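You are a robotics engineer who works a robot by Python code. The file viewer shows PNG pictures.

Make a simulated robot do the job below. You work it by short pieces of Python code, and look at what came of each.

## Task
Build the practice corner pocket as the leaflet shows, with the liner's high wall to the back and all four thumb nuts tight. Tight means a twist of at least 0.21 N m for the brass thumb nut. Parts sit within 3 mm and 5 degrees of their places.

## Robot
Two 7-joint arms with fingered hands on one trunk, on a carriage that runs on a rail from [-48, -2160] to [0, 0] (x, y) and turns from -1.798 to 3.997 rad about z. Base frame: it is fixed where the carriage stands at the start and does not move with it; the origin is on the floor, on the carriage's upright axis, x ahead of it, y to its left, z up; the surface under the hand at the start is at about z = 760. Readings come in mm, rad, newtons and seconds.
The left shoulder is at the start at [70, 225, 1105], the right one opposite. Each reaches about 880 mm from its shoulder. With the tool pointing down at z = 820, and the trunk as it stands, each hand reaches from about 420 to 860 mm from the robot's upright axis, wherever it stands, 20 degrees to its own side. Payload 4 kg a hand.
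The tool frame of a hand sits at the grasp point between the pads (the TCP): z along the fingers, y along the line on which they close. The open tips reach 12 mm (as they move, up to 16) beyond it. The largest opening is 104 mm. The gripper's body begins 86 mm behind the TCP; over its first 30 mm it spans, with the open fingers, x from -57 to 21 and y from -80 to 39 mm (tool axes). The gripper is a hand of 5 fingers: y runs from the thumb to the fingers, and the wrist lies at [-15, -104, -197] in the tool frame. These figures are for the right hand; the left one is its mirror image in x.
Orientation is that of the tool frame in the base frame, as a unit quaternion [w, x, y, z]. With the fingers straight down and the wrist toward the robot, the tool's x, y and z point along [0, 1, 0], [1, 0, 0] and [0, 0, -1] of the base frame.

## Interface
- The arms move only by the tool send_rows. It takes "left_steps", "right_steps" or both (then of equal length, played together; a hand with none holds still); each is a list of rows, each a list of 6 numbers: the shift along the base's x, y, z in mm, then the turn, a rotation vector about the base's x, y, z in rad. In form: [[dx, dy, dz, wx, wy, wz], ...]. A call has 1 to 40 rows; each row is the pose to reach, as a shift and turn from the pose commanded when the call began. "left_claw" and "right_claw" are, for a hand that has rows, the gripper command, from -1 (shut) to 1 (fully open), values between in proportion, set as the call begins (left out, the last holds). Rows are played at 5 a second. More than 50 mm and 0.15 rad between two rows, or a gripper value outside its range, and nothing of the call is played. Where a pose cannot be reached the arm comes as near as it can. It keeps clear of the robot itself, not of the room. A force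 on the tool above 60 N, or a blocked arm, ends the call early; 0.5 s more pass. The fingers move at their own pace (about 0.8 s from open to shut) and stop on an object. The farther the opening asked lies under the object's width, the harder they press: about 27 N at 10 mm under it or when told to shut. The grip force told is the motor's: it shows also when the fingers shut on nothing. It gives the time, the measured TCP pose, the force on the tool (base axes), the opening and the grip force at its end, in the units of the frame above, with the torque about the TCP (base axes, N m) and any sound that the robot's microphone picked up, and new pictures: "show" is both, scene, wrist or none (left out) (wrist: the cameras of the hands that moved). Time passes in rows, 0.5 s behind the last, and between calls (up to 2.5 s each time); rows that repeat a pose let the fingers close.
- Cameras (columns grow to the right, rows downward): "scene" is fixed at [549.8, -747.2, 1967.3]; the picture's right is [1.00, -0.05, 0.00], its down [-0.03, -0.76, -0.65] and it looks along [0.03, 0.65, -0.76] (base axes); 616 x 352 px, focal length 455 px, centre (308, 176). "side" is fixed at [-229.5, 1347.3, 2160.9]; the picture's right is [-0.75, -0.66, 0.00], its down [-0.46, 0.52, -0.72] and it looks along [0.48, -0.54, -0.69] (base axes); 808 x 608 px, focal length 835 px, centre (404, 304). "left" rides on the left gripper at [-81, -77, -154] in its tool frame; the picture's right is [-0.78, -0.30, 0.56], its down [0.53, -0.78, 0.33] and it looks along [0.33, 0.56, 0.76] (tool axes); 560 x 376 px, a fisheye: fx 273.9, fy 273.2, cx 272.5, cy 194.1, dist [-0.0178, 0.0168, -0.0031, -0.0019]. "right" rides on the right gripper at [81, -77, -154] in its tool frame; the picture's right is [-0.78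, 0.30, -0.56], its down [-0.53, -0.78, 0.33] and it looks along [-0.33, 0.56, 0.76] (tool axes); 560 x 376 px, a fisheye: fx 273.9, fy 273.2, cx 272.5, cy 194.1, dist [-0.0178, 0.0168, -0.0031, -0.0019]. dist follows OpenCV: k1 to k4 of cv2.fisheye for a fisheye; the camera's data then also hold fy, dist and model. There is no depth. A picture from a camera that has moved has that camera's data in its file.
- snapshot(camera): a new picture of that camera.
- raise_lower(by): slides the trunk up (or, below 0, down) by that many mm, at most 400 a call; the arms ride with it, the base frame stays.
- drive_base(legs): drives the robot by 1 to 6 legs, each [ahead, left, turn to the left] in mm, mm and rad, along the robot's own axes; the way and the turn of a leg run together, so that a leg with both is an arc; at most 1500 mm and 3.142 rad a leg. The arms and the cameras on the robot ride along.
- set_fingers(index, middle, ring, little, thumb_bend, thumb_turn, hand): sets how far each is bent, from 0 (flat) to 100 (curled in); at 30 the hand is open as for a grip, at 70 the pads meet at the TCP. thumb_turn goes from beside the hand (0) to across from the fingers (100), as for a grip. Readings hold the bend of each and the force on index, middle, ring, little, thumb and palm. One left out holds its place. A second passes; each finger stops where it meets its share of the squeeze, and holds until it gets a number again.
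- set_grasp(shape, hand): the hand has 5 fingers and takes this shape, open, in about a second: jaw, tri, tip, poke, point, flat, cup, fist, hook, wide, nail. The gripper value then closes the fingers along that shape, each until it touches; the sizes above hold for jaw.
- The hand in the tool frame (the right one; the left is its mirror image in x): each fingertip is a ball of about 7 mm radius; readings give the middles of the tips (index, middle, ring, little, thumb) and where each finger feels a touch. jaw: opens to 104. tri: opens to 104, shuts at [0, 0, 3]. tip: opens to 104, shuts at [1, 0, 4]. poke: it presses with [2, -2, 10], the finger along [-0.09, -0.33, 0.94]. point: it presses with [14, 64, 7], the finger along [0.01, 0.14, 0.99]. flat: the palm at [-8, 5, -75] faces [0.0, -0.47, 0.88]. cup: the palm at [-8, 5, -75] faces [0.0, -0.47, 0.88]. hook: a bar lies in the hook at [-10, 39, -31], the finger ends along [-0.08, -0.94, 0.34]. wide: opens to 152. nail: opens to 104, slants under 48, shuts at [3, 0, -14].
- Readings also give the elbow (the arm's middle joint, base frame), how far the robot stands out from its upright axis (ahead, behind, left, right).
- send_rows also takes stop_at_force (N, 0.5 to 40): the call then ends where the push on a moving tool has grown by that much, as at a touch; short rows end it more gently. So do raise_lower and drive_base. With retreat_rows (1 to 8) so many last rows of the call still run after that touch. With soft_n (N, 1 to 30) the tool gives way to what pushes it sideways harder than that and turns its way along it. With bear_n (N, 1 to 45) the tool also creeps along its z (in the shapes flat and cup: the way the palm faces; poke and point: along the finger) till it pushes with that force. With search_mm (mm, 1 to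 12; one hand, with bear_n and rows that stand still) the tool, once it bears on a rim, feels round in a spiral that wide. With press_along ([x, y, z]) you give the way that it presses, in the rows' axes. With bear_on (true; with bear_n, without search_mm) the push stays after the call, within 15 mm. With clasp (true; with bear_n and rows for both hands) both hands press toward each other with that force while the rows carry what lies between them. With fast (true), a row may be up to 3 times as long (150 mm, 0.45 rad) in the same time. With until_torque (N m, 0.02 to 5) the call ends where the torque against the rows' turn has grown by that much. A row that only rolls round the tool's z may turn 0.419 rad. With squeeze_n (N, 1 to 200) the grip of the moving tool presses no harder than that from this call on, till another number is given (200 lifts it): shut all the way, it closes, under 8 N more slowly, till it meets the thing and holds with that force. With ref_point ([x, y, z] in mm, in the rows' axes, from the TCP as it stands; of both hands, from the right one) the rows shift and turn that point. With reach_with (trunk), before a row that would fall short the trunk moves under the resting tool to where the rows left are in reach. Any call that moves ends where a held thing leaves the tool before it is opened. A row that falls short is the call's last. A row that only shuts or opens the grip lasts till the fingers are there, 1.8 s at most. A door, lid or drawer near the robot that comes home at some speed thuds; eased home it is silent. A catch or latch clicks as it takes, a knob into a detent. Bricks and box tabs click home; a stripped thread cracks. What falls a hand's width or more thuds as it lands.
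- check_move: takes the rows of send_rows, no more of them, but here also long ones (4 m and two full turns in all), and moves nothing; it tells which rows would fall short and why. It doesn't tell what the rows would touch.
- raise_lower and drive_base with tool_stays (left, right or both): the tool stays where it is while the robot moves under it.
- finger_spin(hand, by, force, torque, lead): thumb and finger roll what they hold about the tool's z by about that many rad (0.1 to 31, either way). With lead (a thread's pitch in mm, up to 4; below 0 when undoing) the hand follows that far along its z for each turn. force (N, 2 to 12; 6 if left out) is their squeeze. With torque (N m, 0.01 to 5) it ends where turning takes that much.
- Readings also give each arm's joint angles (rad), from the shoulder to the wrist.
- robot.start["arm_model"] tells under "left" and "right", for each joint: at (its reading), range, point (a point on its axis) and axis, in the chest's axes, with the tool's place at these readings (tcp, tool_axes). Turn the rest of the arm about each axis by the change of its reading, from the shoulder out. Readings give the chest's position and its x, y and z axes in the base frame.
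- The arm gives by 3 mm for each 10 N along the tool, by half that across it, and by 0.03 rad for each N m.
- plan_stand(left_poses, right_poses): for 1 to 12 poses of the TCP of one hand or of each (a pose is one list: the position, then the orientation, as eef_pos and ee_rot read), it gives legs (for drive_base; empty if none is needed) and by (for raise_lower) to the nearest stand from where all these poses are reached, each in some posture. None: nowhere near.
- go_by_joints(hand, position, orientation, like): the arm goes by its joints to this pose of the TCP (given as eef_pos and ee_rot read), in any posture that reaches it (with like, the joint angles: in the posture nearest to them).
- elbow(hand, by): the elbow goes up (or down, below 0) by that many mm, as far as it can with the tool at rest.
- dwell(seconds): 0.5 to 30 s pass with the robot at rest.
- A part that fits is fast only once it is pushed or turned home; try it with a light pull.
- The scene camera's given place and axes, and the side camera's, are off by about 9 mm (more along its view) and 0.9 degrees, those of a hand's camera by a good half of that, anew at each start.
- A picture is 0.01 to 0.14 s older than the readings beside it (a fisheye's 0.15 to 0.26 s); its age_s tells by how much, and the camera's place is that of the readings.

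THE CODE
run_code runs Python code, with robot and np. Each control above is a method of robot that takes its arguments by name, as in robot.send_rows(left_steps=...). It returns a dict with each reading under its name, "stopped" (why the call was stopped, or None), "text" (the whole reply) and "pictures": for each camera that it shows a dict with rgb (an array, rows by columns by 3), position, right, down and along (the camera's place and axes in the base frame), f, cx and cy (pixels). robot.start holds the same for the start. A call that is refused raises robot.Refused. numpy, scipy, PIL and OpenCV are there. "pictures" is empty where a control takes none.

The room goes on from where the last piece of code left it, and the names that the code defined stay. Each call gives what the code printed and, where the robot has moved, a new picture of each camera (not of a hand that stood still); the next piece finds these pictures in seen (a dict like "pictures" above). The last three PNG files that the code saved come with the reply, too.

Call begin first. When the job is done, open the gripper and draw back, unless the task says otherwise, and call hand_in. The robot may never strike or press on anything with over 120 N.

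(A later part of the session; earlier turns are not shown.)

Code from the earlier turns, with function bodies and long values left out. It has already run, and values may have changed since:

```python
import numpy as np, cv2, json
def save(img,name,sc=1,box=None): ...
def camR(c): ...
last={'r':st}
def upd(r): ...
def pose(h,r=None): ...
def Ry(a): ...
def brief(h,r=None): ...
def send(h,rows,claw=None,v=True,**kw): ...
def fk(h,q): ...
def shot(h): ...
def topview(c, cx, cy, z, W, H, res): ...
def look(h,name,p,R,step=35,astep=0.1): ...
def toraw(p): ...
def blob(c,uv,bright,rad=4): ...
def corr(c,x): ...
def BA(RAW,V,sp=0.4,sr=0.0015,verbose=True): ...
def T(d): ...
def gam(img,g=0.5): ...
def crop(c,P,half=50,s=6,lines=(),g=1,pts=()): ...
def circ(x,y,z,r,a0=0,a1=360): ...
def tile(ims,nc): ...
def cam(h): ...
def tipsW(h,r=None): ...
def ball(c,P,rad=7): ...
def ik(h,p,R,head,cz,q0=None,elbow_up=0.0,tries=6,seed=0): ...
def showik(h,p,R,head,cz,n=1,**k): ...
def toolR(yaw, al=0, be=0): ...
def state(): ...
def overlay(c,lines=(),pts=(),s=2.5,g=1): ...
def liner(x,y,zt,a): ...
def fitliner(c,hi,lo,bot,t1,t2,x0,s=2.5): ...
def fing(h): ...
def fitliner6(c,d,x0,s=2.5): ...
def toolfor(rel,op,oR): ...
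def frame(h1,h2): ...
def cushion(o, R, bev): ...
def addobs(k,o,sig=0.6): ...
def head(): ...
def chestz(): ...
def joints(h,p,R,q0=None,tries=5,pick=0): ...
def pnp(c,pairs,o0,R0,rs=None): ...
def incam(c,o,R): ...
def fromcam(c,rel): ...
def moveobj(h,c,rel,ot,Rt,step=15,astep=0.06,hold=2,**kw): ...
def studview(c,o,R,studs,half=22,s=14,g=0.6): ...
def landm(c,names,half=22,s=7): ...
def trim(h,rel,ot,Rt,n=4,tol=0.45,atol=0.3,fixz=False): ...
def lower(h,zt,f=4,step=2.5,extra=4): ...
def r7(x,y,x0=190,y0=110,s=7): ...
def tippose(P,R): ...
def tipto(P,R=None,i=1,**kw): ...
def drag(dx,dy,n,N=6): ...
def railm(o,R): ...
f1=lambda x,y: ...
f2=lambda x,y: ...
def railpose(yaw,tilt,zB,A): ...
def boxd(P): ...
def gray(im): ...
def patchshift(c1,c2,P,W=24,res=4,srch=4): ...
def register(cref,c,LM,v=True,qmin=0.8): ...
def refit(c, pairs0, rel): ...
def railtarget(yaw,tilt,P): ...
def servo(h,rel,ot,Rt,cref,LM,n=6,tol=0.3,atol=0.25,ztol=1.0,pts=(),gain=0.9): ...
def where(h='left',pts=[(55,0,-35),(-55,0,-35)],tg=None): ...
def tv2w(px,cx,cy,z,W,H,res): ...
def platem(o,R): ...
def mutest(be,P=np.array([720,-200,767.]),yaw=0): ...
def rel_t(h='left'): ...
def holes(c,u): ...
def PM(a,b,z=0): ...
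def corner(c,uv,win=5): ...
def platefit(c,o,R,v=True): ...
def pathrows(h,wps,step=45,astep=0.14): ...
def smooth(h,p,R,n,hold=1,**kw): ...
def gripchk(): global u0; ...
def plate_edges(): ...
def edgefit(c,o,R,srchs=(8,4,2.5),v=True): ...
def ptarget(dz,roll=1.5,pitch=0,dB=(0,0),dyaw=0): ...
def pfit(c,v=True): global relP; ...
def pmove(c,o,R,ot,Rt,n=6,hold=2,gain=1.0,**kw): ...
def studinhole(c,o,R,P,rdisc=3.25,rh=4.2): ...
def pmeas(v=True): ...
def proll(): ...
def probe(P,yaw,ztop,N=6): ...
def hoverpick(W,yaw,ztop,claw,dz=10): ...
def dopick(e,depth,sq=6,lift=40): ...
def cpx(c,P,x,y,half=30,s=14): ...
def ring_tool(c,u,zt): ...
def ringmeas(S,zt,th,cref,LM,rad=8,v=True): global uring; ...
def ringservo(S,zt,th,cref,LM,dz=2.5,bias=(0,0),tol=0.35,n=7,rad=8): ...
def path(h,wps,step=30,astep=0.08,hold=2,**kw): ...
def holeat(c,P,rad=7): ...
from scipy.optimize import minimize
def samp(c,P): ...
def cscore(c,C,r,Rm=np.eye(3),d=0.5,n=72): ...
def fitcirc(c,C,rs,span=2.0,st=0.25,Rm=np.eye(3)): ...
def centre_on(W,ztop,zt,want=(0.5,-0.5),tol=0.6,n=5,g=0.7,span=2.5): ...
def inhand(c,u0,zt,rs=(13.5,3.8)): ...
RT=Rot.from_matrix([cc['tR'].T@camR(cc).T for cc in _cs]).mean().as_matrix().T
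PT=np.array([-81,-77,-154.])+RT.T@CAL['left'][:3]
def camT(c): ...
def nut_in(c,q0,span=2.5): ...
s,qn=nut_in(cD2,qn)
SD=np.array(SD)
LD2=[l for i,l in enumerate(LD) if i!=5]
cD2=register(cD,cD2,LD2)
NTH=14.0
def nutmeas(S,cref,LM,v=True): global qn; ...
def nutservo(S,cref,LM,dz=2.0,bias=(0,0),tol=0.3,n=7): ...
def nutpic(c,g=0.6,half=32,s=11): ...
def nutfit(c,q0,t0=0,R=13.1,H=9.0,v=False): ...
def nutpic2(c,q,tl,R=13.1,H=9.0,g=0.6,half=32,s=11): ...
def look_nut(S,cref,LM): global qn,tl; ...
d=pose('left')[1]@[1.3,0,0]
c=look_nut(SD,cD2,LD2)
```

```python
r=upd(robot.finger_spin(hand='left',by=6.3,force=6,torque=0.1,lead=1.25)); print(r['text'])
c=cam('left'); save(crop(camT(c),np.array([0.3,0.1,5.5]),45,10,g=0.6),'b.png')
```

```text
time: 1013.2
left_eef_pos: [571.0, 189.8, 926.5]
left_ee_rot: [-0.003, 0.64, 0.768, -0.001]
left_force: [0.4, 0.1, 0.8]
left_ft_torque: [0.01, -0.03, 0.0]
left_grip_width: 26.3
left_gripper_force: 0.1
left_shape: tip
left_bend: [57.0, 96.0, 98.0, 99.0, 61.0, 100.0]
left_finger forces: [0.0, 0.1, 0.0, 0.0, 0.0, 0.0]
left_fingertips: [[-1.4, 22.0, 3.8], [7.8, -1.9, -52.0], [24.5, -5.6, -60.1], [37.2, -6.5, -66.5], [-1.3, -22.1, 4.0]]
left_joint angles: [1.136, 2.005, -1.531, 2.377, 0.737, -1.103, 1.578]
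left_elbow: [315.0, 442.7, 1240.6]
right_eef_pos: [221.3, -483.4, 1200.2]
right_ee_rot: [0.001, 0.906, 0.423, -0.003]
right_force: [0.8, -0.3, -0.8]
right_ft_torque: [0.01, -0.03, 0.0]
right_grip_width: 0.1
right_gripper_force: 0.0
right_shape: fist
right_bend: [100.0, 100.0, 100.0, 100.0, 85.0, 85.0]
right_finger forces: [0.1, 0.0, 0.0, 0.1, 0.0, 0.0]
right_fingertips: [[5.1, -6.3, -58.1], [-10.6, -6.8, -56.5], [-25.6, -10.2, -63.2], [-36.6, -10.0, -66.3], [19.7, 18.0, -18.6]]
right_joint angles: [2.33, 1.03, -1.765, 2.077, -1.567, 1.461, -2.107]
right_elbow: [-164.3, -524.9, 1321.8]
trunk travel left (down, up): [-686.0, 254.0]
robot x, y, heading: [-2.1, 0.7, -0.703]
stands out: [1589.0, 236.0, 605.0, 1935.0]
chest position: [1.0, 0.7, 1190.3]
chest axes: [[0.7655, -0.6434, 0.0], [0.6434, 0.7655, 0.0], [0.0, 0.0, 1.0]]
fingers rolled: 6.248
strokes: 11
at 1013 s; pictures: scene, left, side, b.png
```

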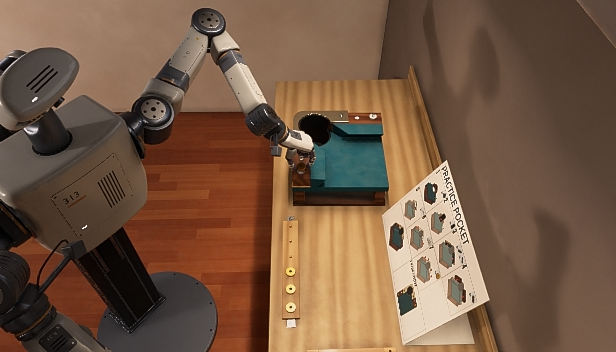

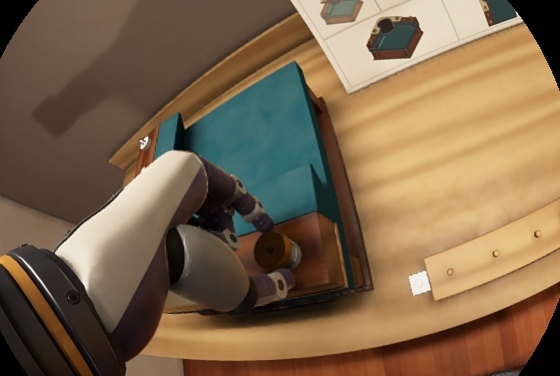

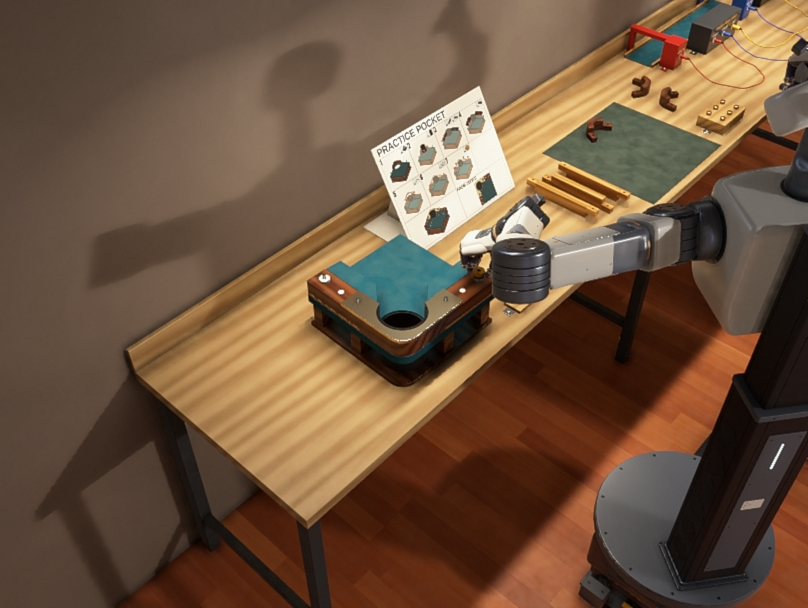

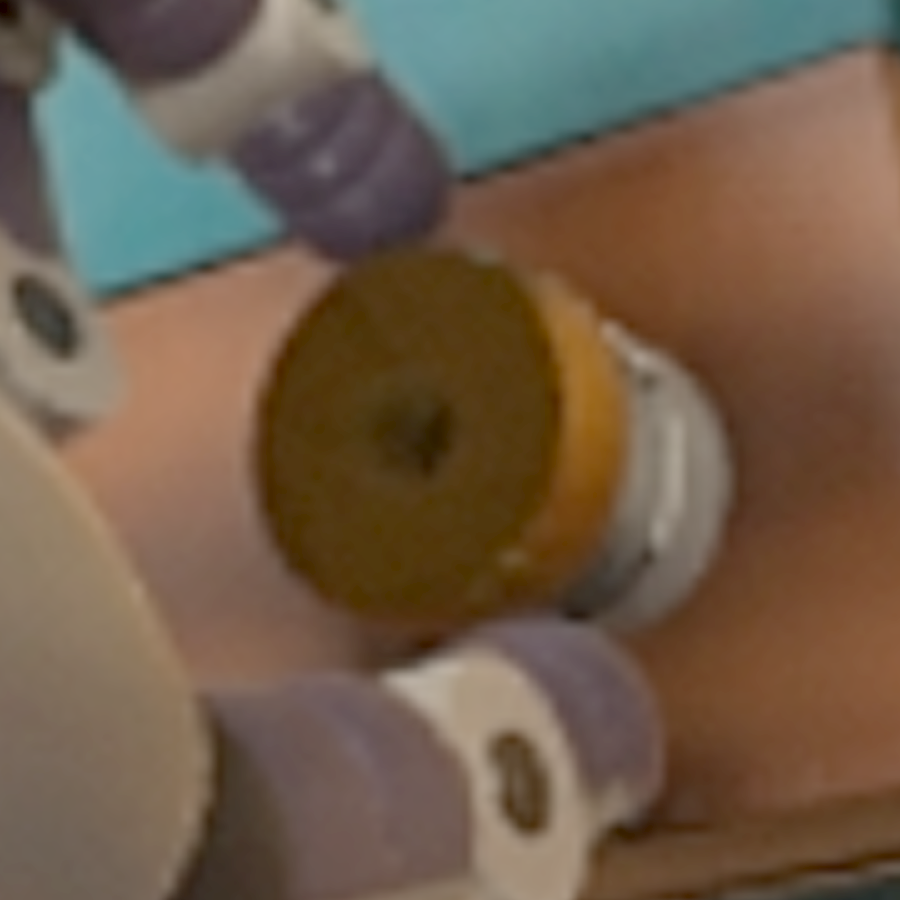

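```python
def nutz(S,cref,LM,q0=None,v=True):
    c0_=cam('left'); c=register(cref,c0_,LM,v=False)
    t=camT(c0_); best=(-1,None)
    for z in np.arange(S[2]-1,S[2]+10,0.25):
        for lat in np.arange(-1.5,1.6,0.25):
            d=S[:2]-c['position'][:2]; d/=np.linalg.norm(d); P=np.r_[S[:2]+lat*np.array([-d[1],d[0]]),z]
            s=np.sqrt(cscore(c,P,13.15)).mean()+0.4*np.sqrt(cscore(c,P,3.8)).mean()
            if s>best[0]: best=(s,P,lat)
    P=best[1]; q=PT+RT.T@(camR(c)@(P-c['position']))
    if v: print('  nut top z %.2f lat %.2f s %.2f'%(P[2],best[2],best[0]),'in tool',np.round(q,1))
    return c,P,q
def spin(by,force=6,torque=0.1,lead=1.25):
    kw=dict(hand='left',by=by,force=force)
    if torque: kw['torque']=torque
    if lead: kw['lead']=lead
    r=upd(robot.finger_spin(**kw)); brief('left'); t=r['text'].split('\n'); i=[k for k,l in enumerate(t) if l.startswith('chest axes')][0]; print('   ',t[i+1:]); return r
c,P,q=nutz(SD,cD2,LD2); im=crop(c,P,32,11,lines=[circ(*P,13.15),circ(*P,3.8)],g=0.6)
spin(12.6)
c,P,q=nutz(SD,cD2,LD2); save(tile([im,crop(c,P,32,11,lines=[circ(*P,13.15),circ(*P,3.8)],g=0.6)],2),'b.png')
```

```text
nut top z 928.50 lat 0.25 s 2.02 in tool [-0.4  0.1 -1.4]
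left t 1055.0 pos [572.8 190.4 924. ] z [-0.01  0.   -1.  ] yaw 10.4 F [-0.5, -0.1, 0.6] T [-0.04, 0.0, 0.01] w 29.1 g 0.1 stop None
   >> fingers rolled: 12.549
    ['fingers rolled: 12.549', 'strokes: 20']
  nut top z 925.50 lat 0.50 s 2.06 in tool [-0.3 -0.3 -1.5]
at 1055 s; pictures: scene, side, b.png
```

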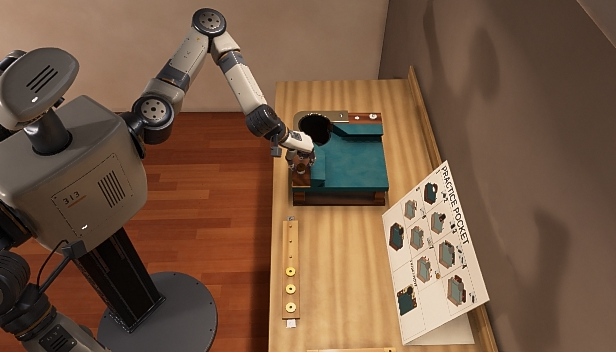

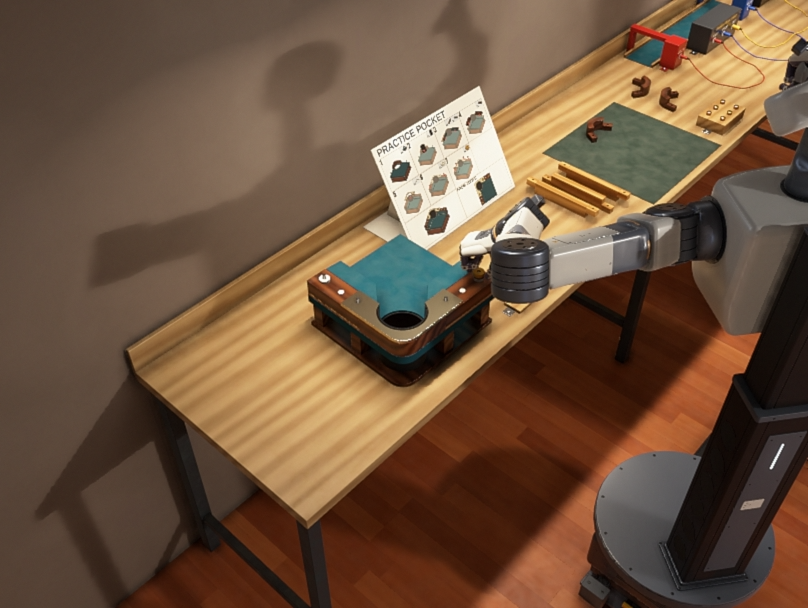

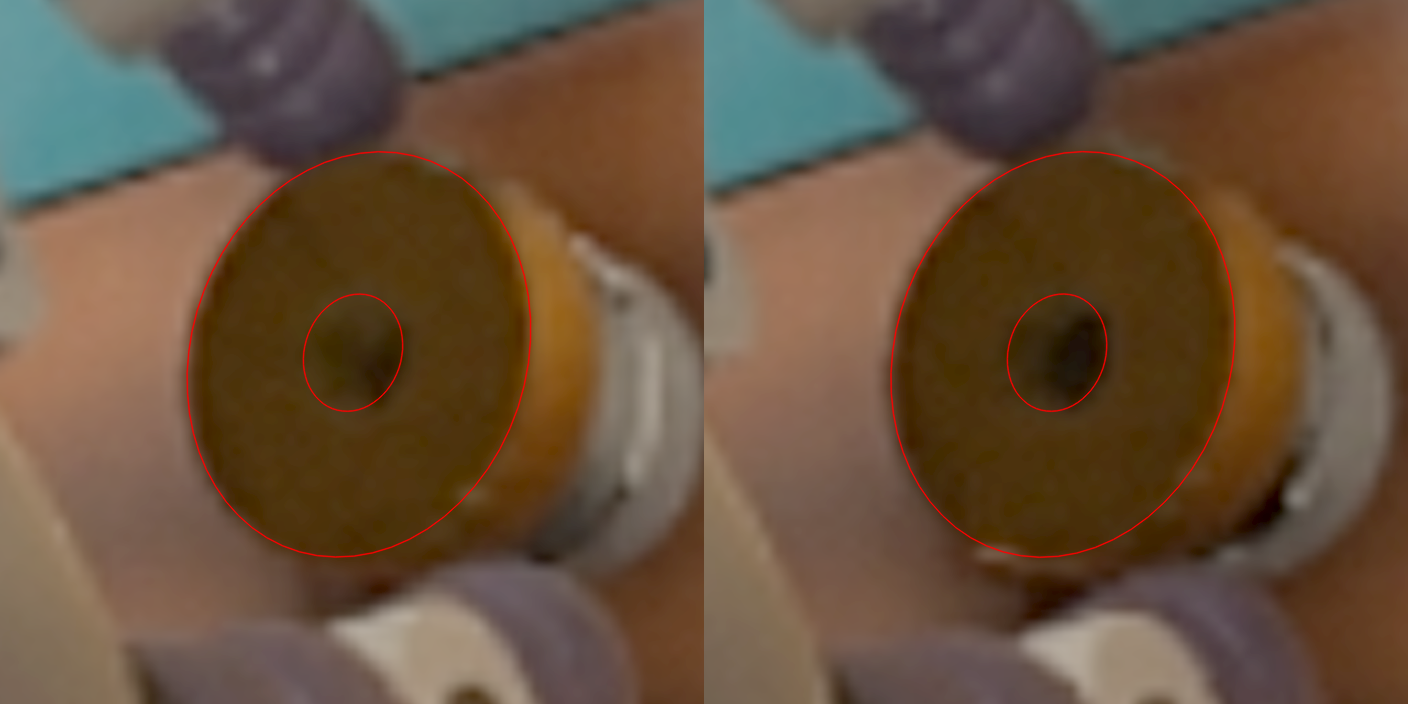

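```python
spin(16)
c,P,q=nutz(SD,cD2,LD2); save(crop(c,P,32,11,lines=[circ(*P,13.15),circ(*P,3.8)],g=0.6),'b.png')
```

```text
left t 1099.1 pos [573.2 190.9 924.5] z [-0.01  0.01 -1.  ] yaw 39.8 F [-0.7, 0.0, 0.3] T [0.01, -0.02, 0.01] w 28.4 g 0.0 stop the twist at the wrist rose to the torque asked for
   >> fingers rolled: 6.283
    ['fingers rolled: 6.283', 'strokes: 12', 'stopped: the twist at the wrist rose to the torque asked for']
  nut top z 925.00 lat -0.25 s 1.98 in tool [-0.7 -1.3 -0.8]
at 1099 s; pictures: scene, left, side, b.png
```

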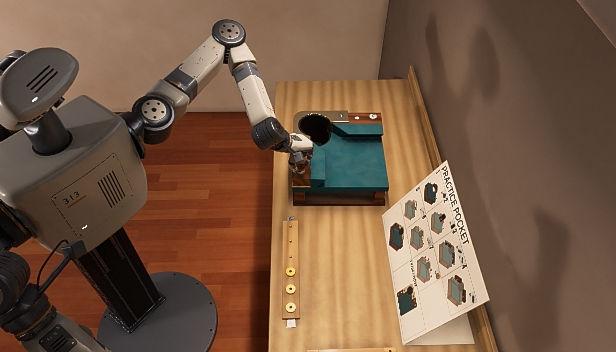

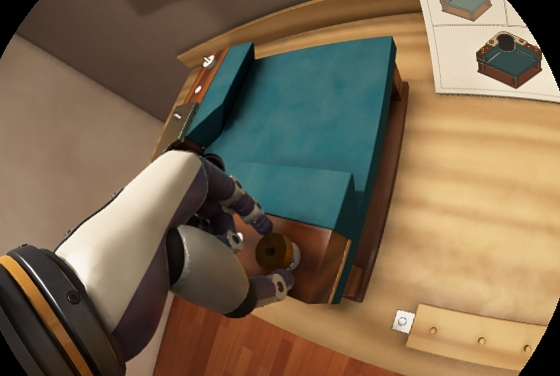

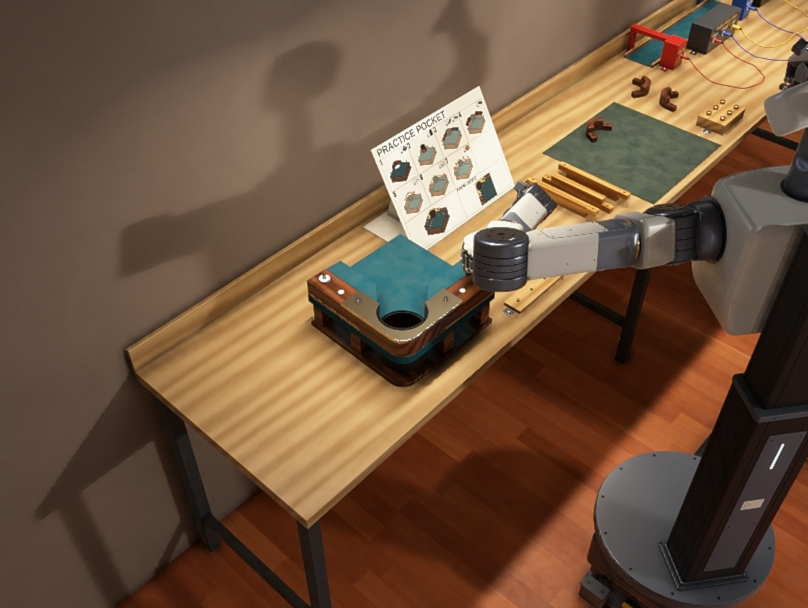

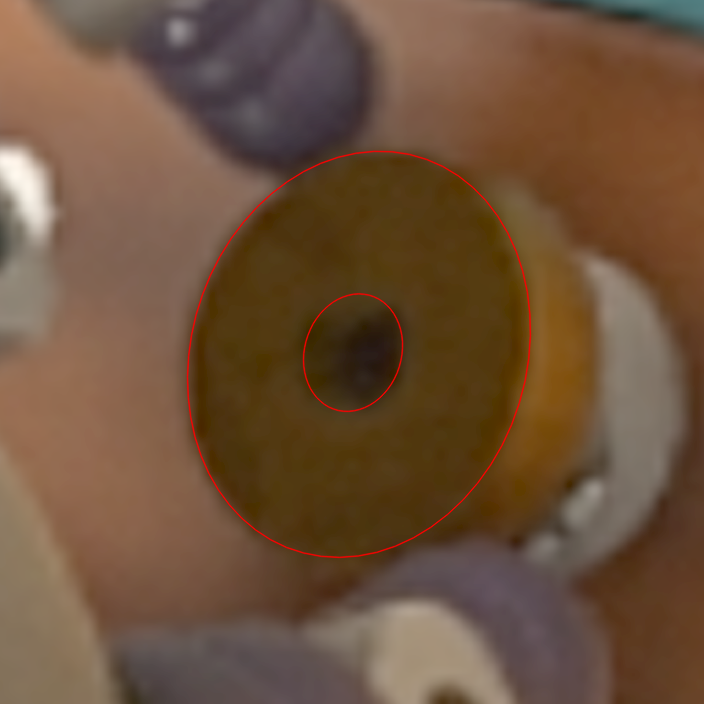

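```python
spin(3,force=10,torque=0.3); rel_t()
c,P,q=nutz(SD,cD2,LD2); save(crop(c,P,32,11,lines=[circ(*P,13.15),circ(*P,3.8)],g=0.6),'b.png')
```

```text
left t 1118.0 pos [572.2 191.6 924.2] z [-0.01  0.01 -1.  ] yaw 39.8 F [0.3, -0.2, -0.2] T [0.01, 0.04, 0.03] w 31.9 g 0.1 stop None
   >> fingers rolled: 2.95
    ['fingers rolled: 2.95', 'strokes: 8']
   touch-tip None ff [0.0, 0.0, 0.0, 0.0, 0.1, 0.1] tips [[-1.1, 22.2, 3.4], [8.5, -3.3, -52.5], [1.2, -24.7, 2.4]]
  nut top z 925.25 lat -0.25 s 2.04 in tool [-0.5 -0.9 -0.3]
at 1118 s; pictures: scene, left, side, b.png
```

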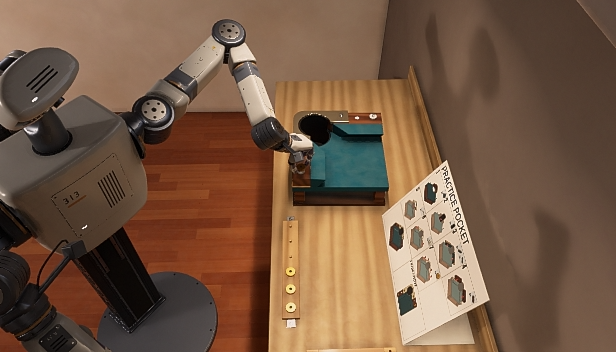

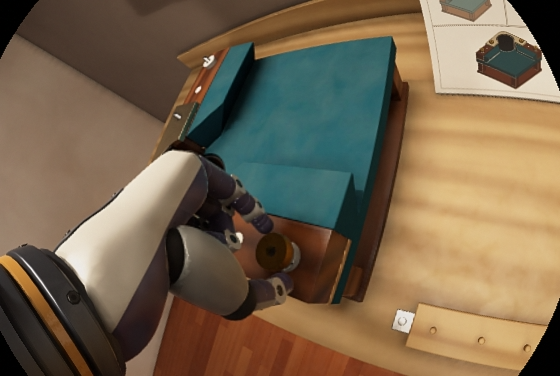

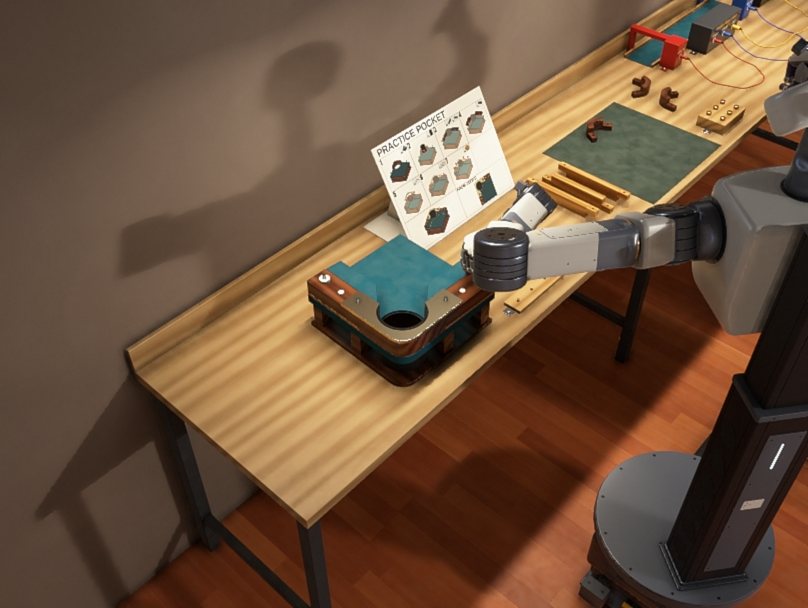

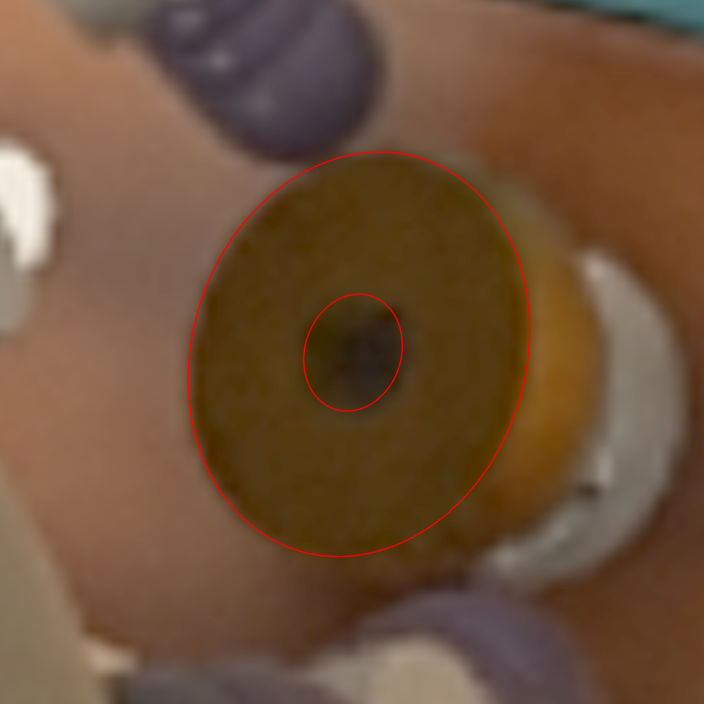

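```python
def tq(n=4):
    T=[];F=[]
    for i in range(n):
        r=upd(robot.dwell(seconds=0.5)); T.append(r['left_ft_torque']); F.append(r['left_force'])
    return np.mean(F,0),np.mean(T,0),np.std(np.array(T)[:,2])
print('free',tq(6))
send('left',[[0,0,0,0,0,0]]*7,claw=-1,squeeze_n=16); rel_t(); print(tq())
for k in range(5):
    send('left',[[0,0,0,0,0,-0.025],[0,0,0,0,0,-0.05],[0,0,0,0,0,-0.05]],v=False); F,T,s=tq(3); p,R=pose('left')
    print('yaw %.1f'%np.degrees(np.arctan2(R[1,1],R[0,1])),'F',F,'T',T,'sd %.3f'%s); rel_t()
    if T[2]>0.27: break
c=cam('left'); save(crop(camT(c),np.array([0.3,0.1,5.5]),45,10,g=0.6),'b.png')
```

```text
free (array([-0.15, -0.1 , -0.05]), array([ 0.01, -0.  ,  0.01]), np.float64(0.01699673171197595))
left t 1123.3 pos [571.5 192.1 924.4] z [-0.01  0.01 -1.  ] yaw 39.9 F [-1.3, 1.7, 1.2] T [0.02, 0.05, 0.1] w 21.7 g 15.3 stop None
   touch-tip [[-1.1, -3.8, 0.2], None, None, None, [0.5, 4.5, -0.6]] ff [14.9, 0.1, 0.1, 0.1, 13.7, 0.0] tips [[-1.0, 16.5, 3.8], [7.6, -2.2, -59.8], [-1.1, -19.6, 3.4]]
(array([-1.3 ,  2.6 , -0.03]), array([ 0.04, -0.01,  0.1 ]), np.float64(0.016393596310755))
yaw 37.1 F [-1.2   2.8   0.23] T [ 0.01 -0.01  0.1 ] sd 0.017
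   touch-tip [[-0.2, -3.6, -0.5], None, None, None, [-0.4, 5.0, -0.9]] ff [15.6, 0.0, 0.0, 0.0, 13.9, 0.0] tips [[-1.0, 16.5, 3.8], [7.6, -2.2, -59.8], [-1.1, -19.6, 3.4]]
yaw 34.5 F [-2.67  3.47  0.03] T [0.01 0.02 0.13] sd 0.016
   touch-tip [[-1.6, -3.4, 1.0], None, None, None, [-1.6, 4.6, -0.1]] ff [15.5, 0.0, 0.0, 0.0, 13.9, 0.1] tips [[-1.0, 16.5, 3.8], [7.6, -2.2, -59.8], [-1.1, -19.6, 3.4]]
yaw 31.7 F [-2.97  4.63 -0.1 ] T [0.02 0.01 0.12] sd 0.008
   touch-tip [[-1.1, -3.6, 0.1], None, None, None, [-2.5, 4.9, -0.1]] ff [14.7, 0.0, 0.1, 0.0, 13.0, 0.1] tips [[-0.7, 16.5, 3.6], [7.6, -2.2, -59.8], [2.3, -18.7, 1.9]]
yaw 28.7 F [-4.47  5.23  0.07] T [0.03 0.02 0.1 ] sd 0.017
   touch-tip [[-1.1, -3.5, 0.4], None, None, None, [-1.5, 4.8, -0.3]] ff [14.4, 0.0, 0.0, 0.1, 13.5, 0.0] tips [[-0.7, 16.5, 3.6], [7.6, -2.2, -59.8], [0.3, -19.5, 3.7]]
yaw 26.1 F [-2.63  6.87  0.07] T [-0.    0.04  0.12] sd 0.014
   touch-tip [[-1.9, -3.5, 0.0], None, None, None, [-1.7, 5.2, -0.5]] ff [16.3, 0.0, 0.0, 0.0, 13.1, 0.0] tips [[0.4, 15.6, 4.3], [7.6, -2.2, -59.8], [-1.1, -18.7, 3.6]]
at 1137 s; pictures: scene, left, side, b.png
```

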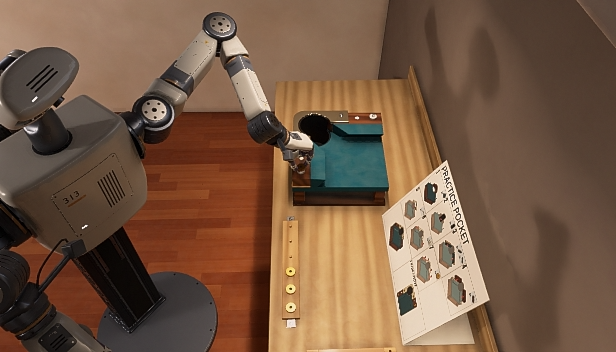

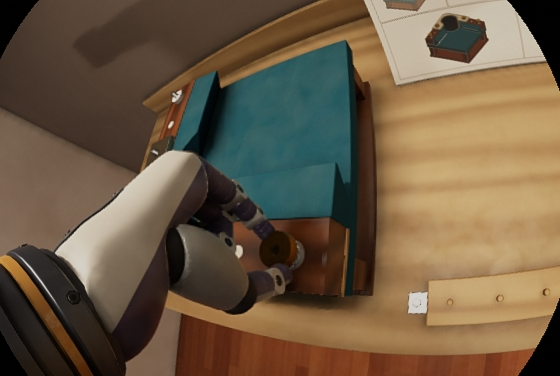

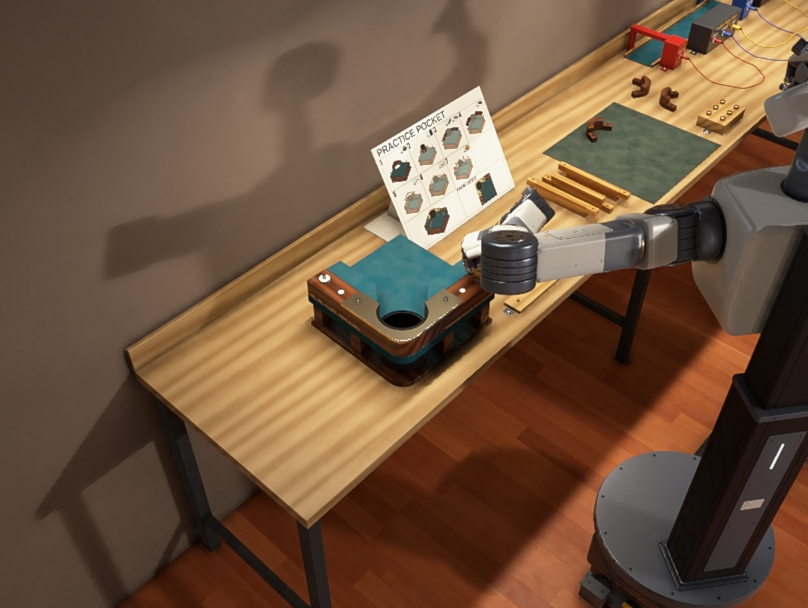

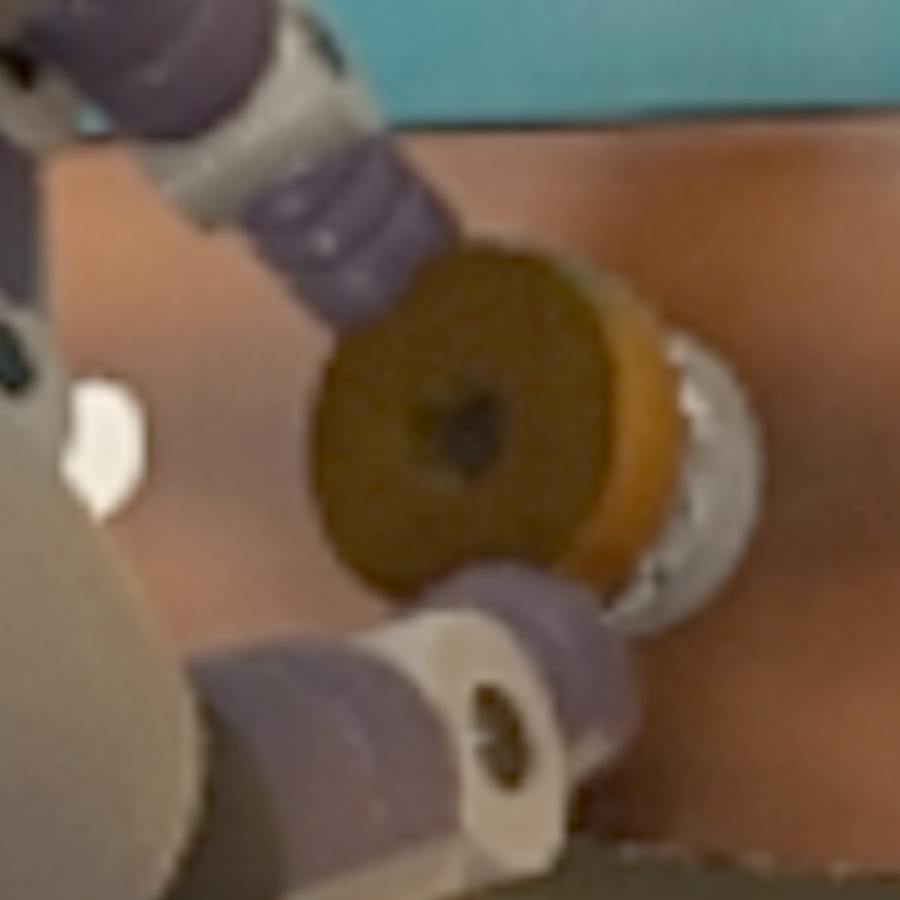

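```python
def yawof(h='left'):
    R=pose(h)[1]; return np.degrees(np.arctan2(R[1,1],R[0,1]))
def tstep(a,F,k=0.25,n=2,**kw):
    d=np.clip(k*np.array(F),-1.5,1.5); d[2]=np.clip(0.15*F[2],-0.5,0.5) if abs(F[2])>1.5 else 0
    send('left',[[d[0]/2,d[1]/2,d[2]/2,0,0,-a/2]]+[[d[0],d[1],d[2],0,0,-a]]*2,v=False,**kw); F,T,s=tq(n); r=last['r']
    print('yaw %.1f'%yawof(),'F',np.round(F,1),'Tz %.3f'%T[2],'ff',[r['left_finger forces'][i] for i in(0,1,4)],'tips',[r['left_fingertips'][i] for i in((0,4) if r['left_shape']=='tip' else (0,1,4))], r['stopped'] or '')
    for l in r['text'].split('\n'):
        if any(k in l.lower() for k in ['sound','heard','crack','short']): print('   >>',l)
    return F,T[2]
for k in range(2): F,T=tstep(0,F)
F,T=tstep(0.05,F); F,T=tstep(0.05,F)
F,T=tstep(0,F,claw=-1,squeeze_n=22)
F,T=tstep(0.05,F); F,T=tstep(0.05,F)
c=cam('left'); save(crop(camT(c),np.array([0.3,0.1,5.5]),45,10,g=0.6),'b.png')
```

```text
yaw 26.0 F [-3.   5.  -0.1] Tz 0.100 ff [15.6, 0.0, 13.8] tips [[0.4, 15.6, 4.3], [-1.2, -18.5, 2.1]] 
yaw 26.0 F [-1.2  3.4 -0.2] Tz 0.115 ff [14.5, 0.1, 12.4] tips [[-1.3, 16.4, 3.8], [-1.2, -18.5, 2.1]] 
yaw 23.0 F [-0.4  3.4  0.4] Tz 0.120 ff [14.4, 0.0, 12.2] tips [[-1.3, 16.4, 3.8], [0.5, -17.8, 3.2]] 
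yaw 20.0 F [-0.7  2.8 -0.4] Tz 0.135 ff [14.5, 0.1, 12.2] tips [[-1.3, 16.4, 3.8], [-0.6, -18.2, 2.3]] 
yaw 20.0 F [-2.2  2.9 -0.2] Tz 0.135 ff [19.4, 0.1, 19.5] tips [[-0.1, 15.4, 3.9], [-0.4, -16.6, 2.0]] 
yaw 17.4 F [-1.6  2.8 -0.4] Tz 0.180 ff [20.1, 0.0, 18.9] tips [[-0.1, 15.4, 3.9], [-0.9, -16.2, 1.9]] 
yaw 14.6 F [ 9.2 11.8  1.2] Tz 0.085 ff [24.8, 0.1, 0.1] tips [[-1.3, 5.8, 3.9], [2.8, 3.6, -2.4]]
at 1149 s; pictures: scene, left, side, b.png
```

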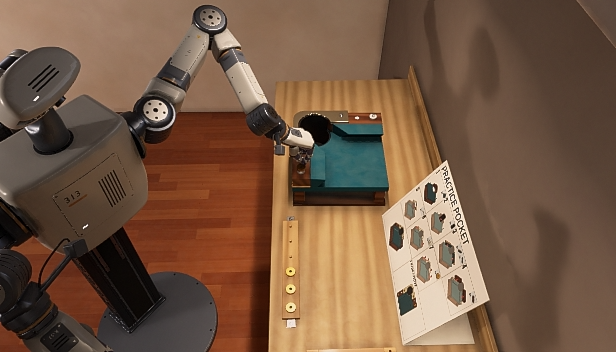

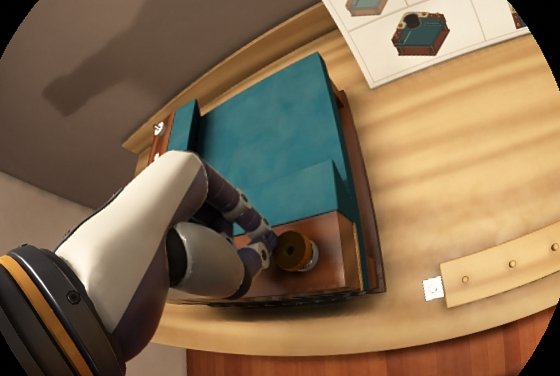

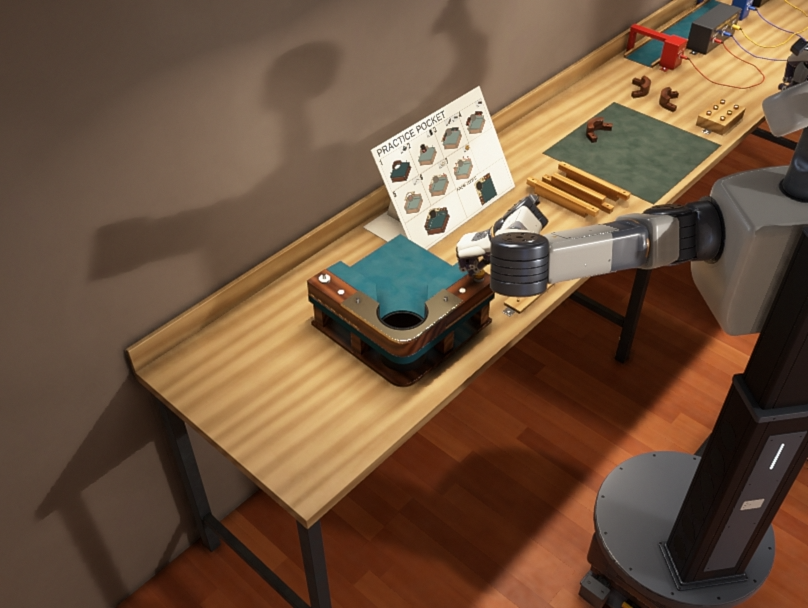

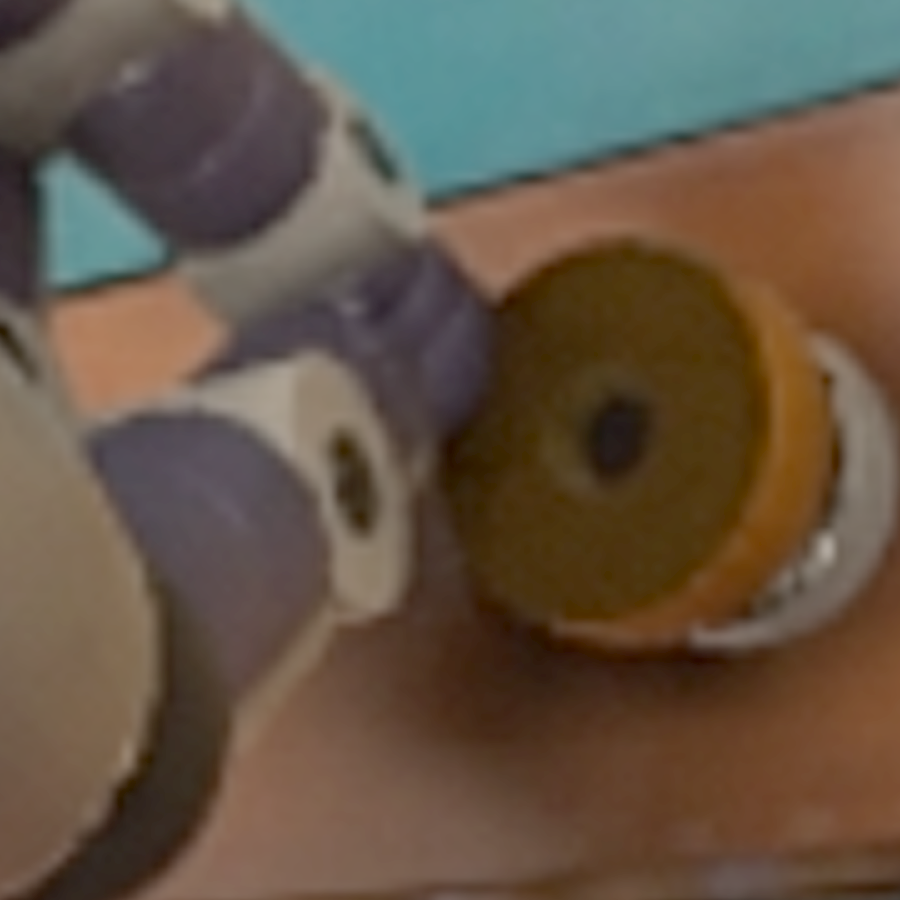

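```python
d=pose('left')[1]@[2,0,0]
send('left',[[d[0],d[1],0,0,0,0]]*6,claw=-0.2); rel_t()
c=register(cD2,cam('left'),LD2)
c,P,q=nutz(SD,cD2,LD2); save(overlay(c,pts=[P]+[p for p,_ in LD2]),'a.png')
```

```text
left t 1150.8 pos [568.9 201.3 924.2] z [-0.01  0.01 -1.  ] yaw 14.2 F [0.3, -0.4, 0.1] T [0.0, 0.01, 0.01] w 43.5 g 0.1 stop None
   touch-tip None ff [0.1, 0.1, 0.1, 0.0, 0.1, 0.1] tips [[0.6, 27.3, 3.9], [8.0, -3.9, -46.6], [-0.5, -28.6, 2.5]]
   lm [600. 159. 902.] [-0.05 -1.18] 0.97
   lm [545. 162. 902.] [ 0.21 -1.36] 0.89
   lm [643. 155. 902.] [ 0.5  -1.71] 0.61
   lm [846. 147. 860.] [-1.28 -2.02] 0.94
   lm [835. 105. 761.] [ 0.17 -0.8 ] 0.99
   lm [534. 109. 763.] [-0.12 -0.78] 0.95
   lm [532.  19. 779.] [-0.31 -1.12] 0.98
   lm [544. 162. 770.] [ 1.7  -1.01] 0.7
   reg [-1.03  0.4   0.15] [0.14 0.59 1.38] rms px 0.23 6
  nut top z 925.25 lat 0.00 s 1.93 in tool [-10.4   1.9   0.4]
at 1151 s; pictures: scene, left, side, a.png
```

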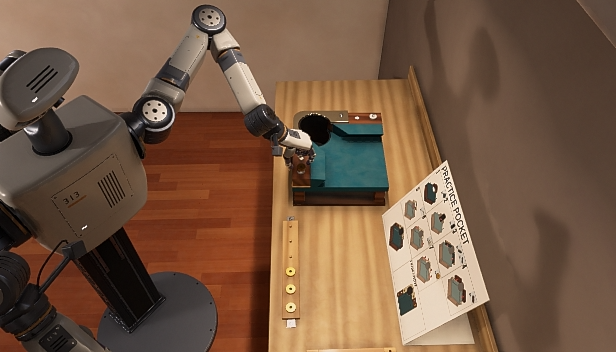

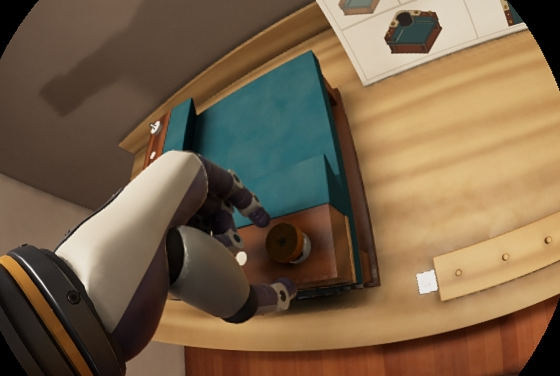

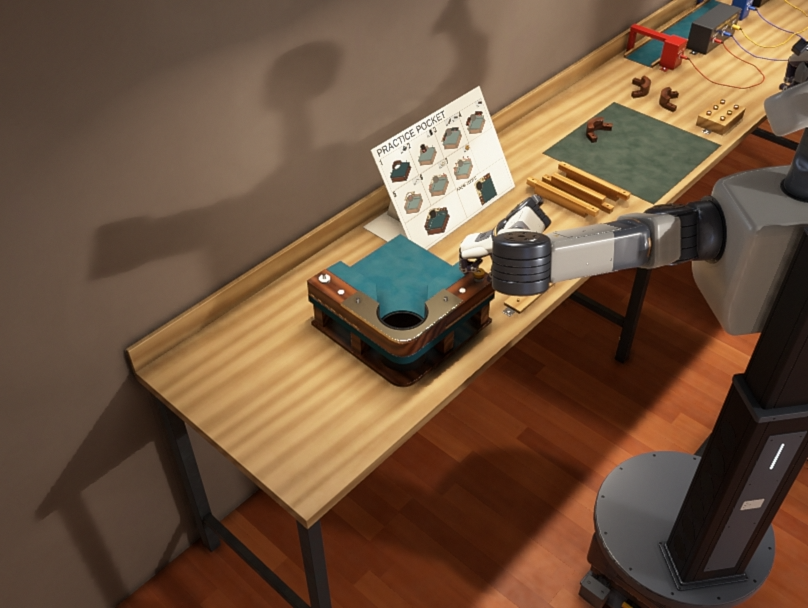

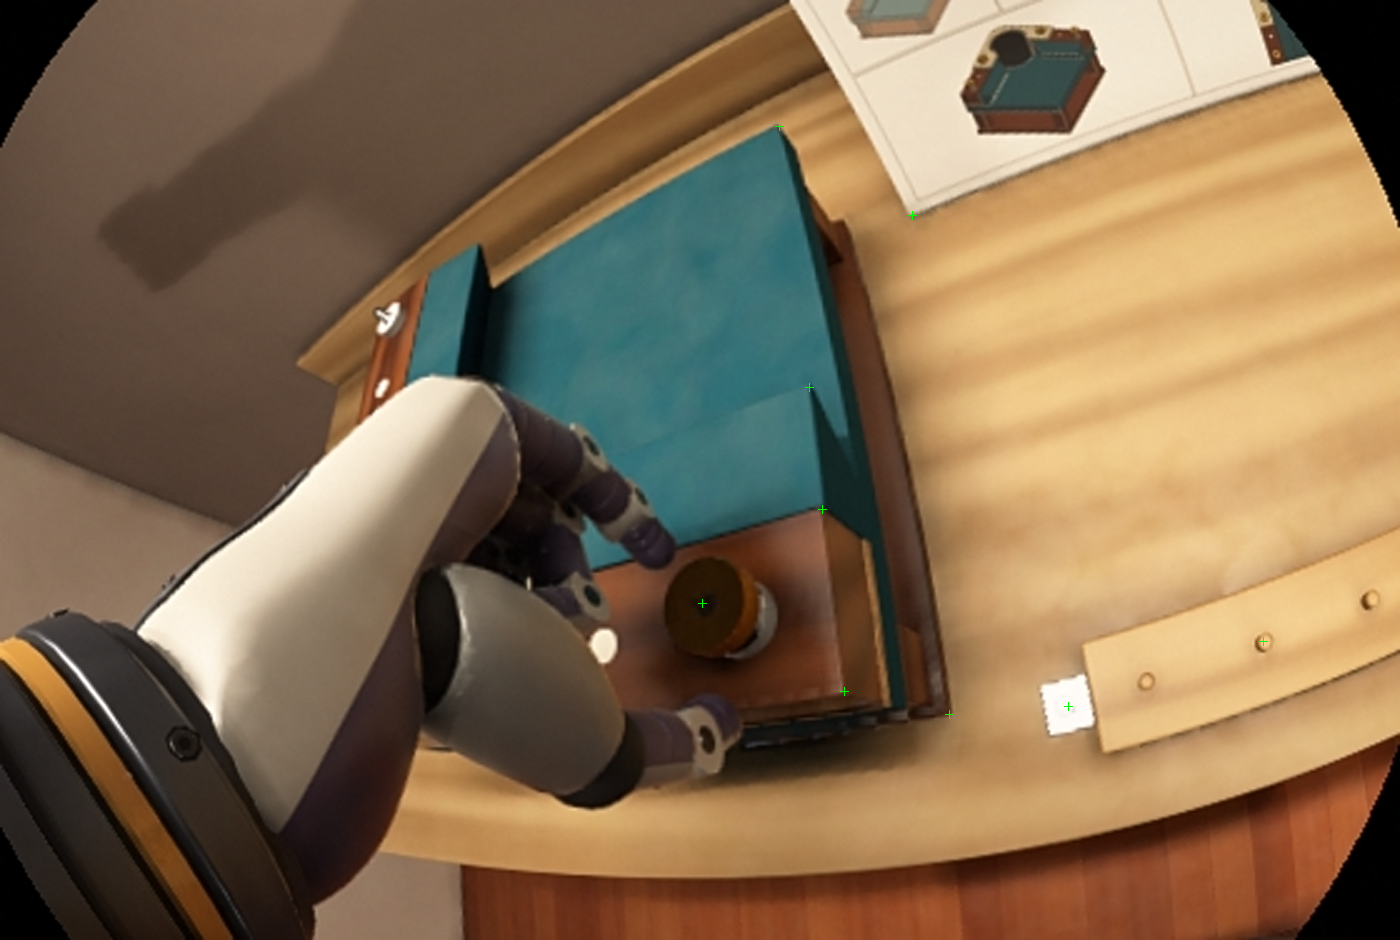

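```python
p,R=pose('left')
path('left',[(p+[0,0,25],R),(np.r_[SD[:2],950],toolR(35))],step=12,astep=0.08)
upd(robot.set_grasp(shape='tri',hand='left')); fing('left')
send('left',[[0,0,0,0,0,0]]*5,claw=-0.55); fing('left')
send('left',[[0,0,0,0,0,0]]*5,claw=-0.2); fing('left')
c,P,q=nutz(SD,cD2,LD2); save(overlay(c,pts=[P]+[p for p,_ in LD2]),'a.png')
```

```text
left t 1152.9 pos [573.2 186.7 949.4] z [ 0. -0. -1.] yaw 34.6 F [-0.2, -0.1, 1.2] T [-0.03, 0.0, 0.03] w 42.8 g 0.1 stop None
  bend [31.0, 35.0, 95.0, 96.0, 33.0, 98.0] ff [0.0, 0.0, 0.0, 0.0, 0.0, 0.0] w 95.2 g 0.0
  tips [[-7.8, 56.0, 3.3], [9.5, 52.8, 3.7], [24.5, -7.0, -55.1], [35.9, -7.5, -62.1], [0.2, -58.2, 2.0]]
left t 1156.7 pos [573.2 186.9 949.3] z [ 0. -0. -1.] yaw 34.6 F [0.5, 0.7, -0.8] T [0.04, 0.0, -0.03] w 22.9 g 0.0 stop None
  bend [61.0, 61.0, 95.0, 96.0, 61.0, 100.0] ff [0.0, 0.1, 0.1, 0.0, 0.1, 0.1] w 22.9 g 0.0
  tips [[-8.1, 18.6, 4.2], [8.7, 19.2, 4.3], [24.5, -7.0, -55.1], [35.9, -7.5, -62.1], [0.0, -20.1, 2.8]]
left t 1158.2 pos [573.2 186.9 949.2] z [ 0. -0. -1.] yaw 34.6 F [0.2, 0.8, 0.3] T [-0.01, 0.0, 0.01] w 39.9 g 0.0 stop None
  bend [54.0, 54.0, 95.0, 96.0, 55.0, 100.0] ff [0.0, 0.0, 0.0, 0.1, 0.0, 0.1] w 39.9 g 0.0
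  tips [[-9.9, 27.1, 4.4], [8.7, 28.3, 4.4], [24.5, -7.0, -55.1], [35.9, -7.5, -62.1], [0.2, -28.5, 2.4]]
  nut top z 925.25 lat -0.25 s 2.81 in tool [ 2.4  0.5 25.9]
at 1158 s; pictures: scene, left, side, a.png
```

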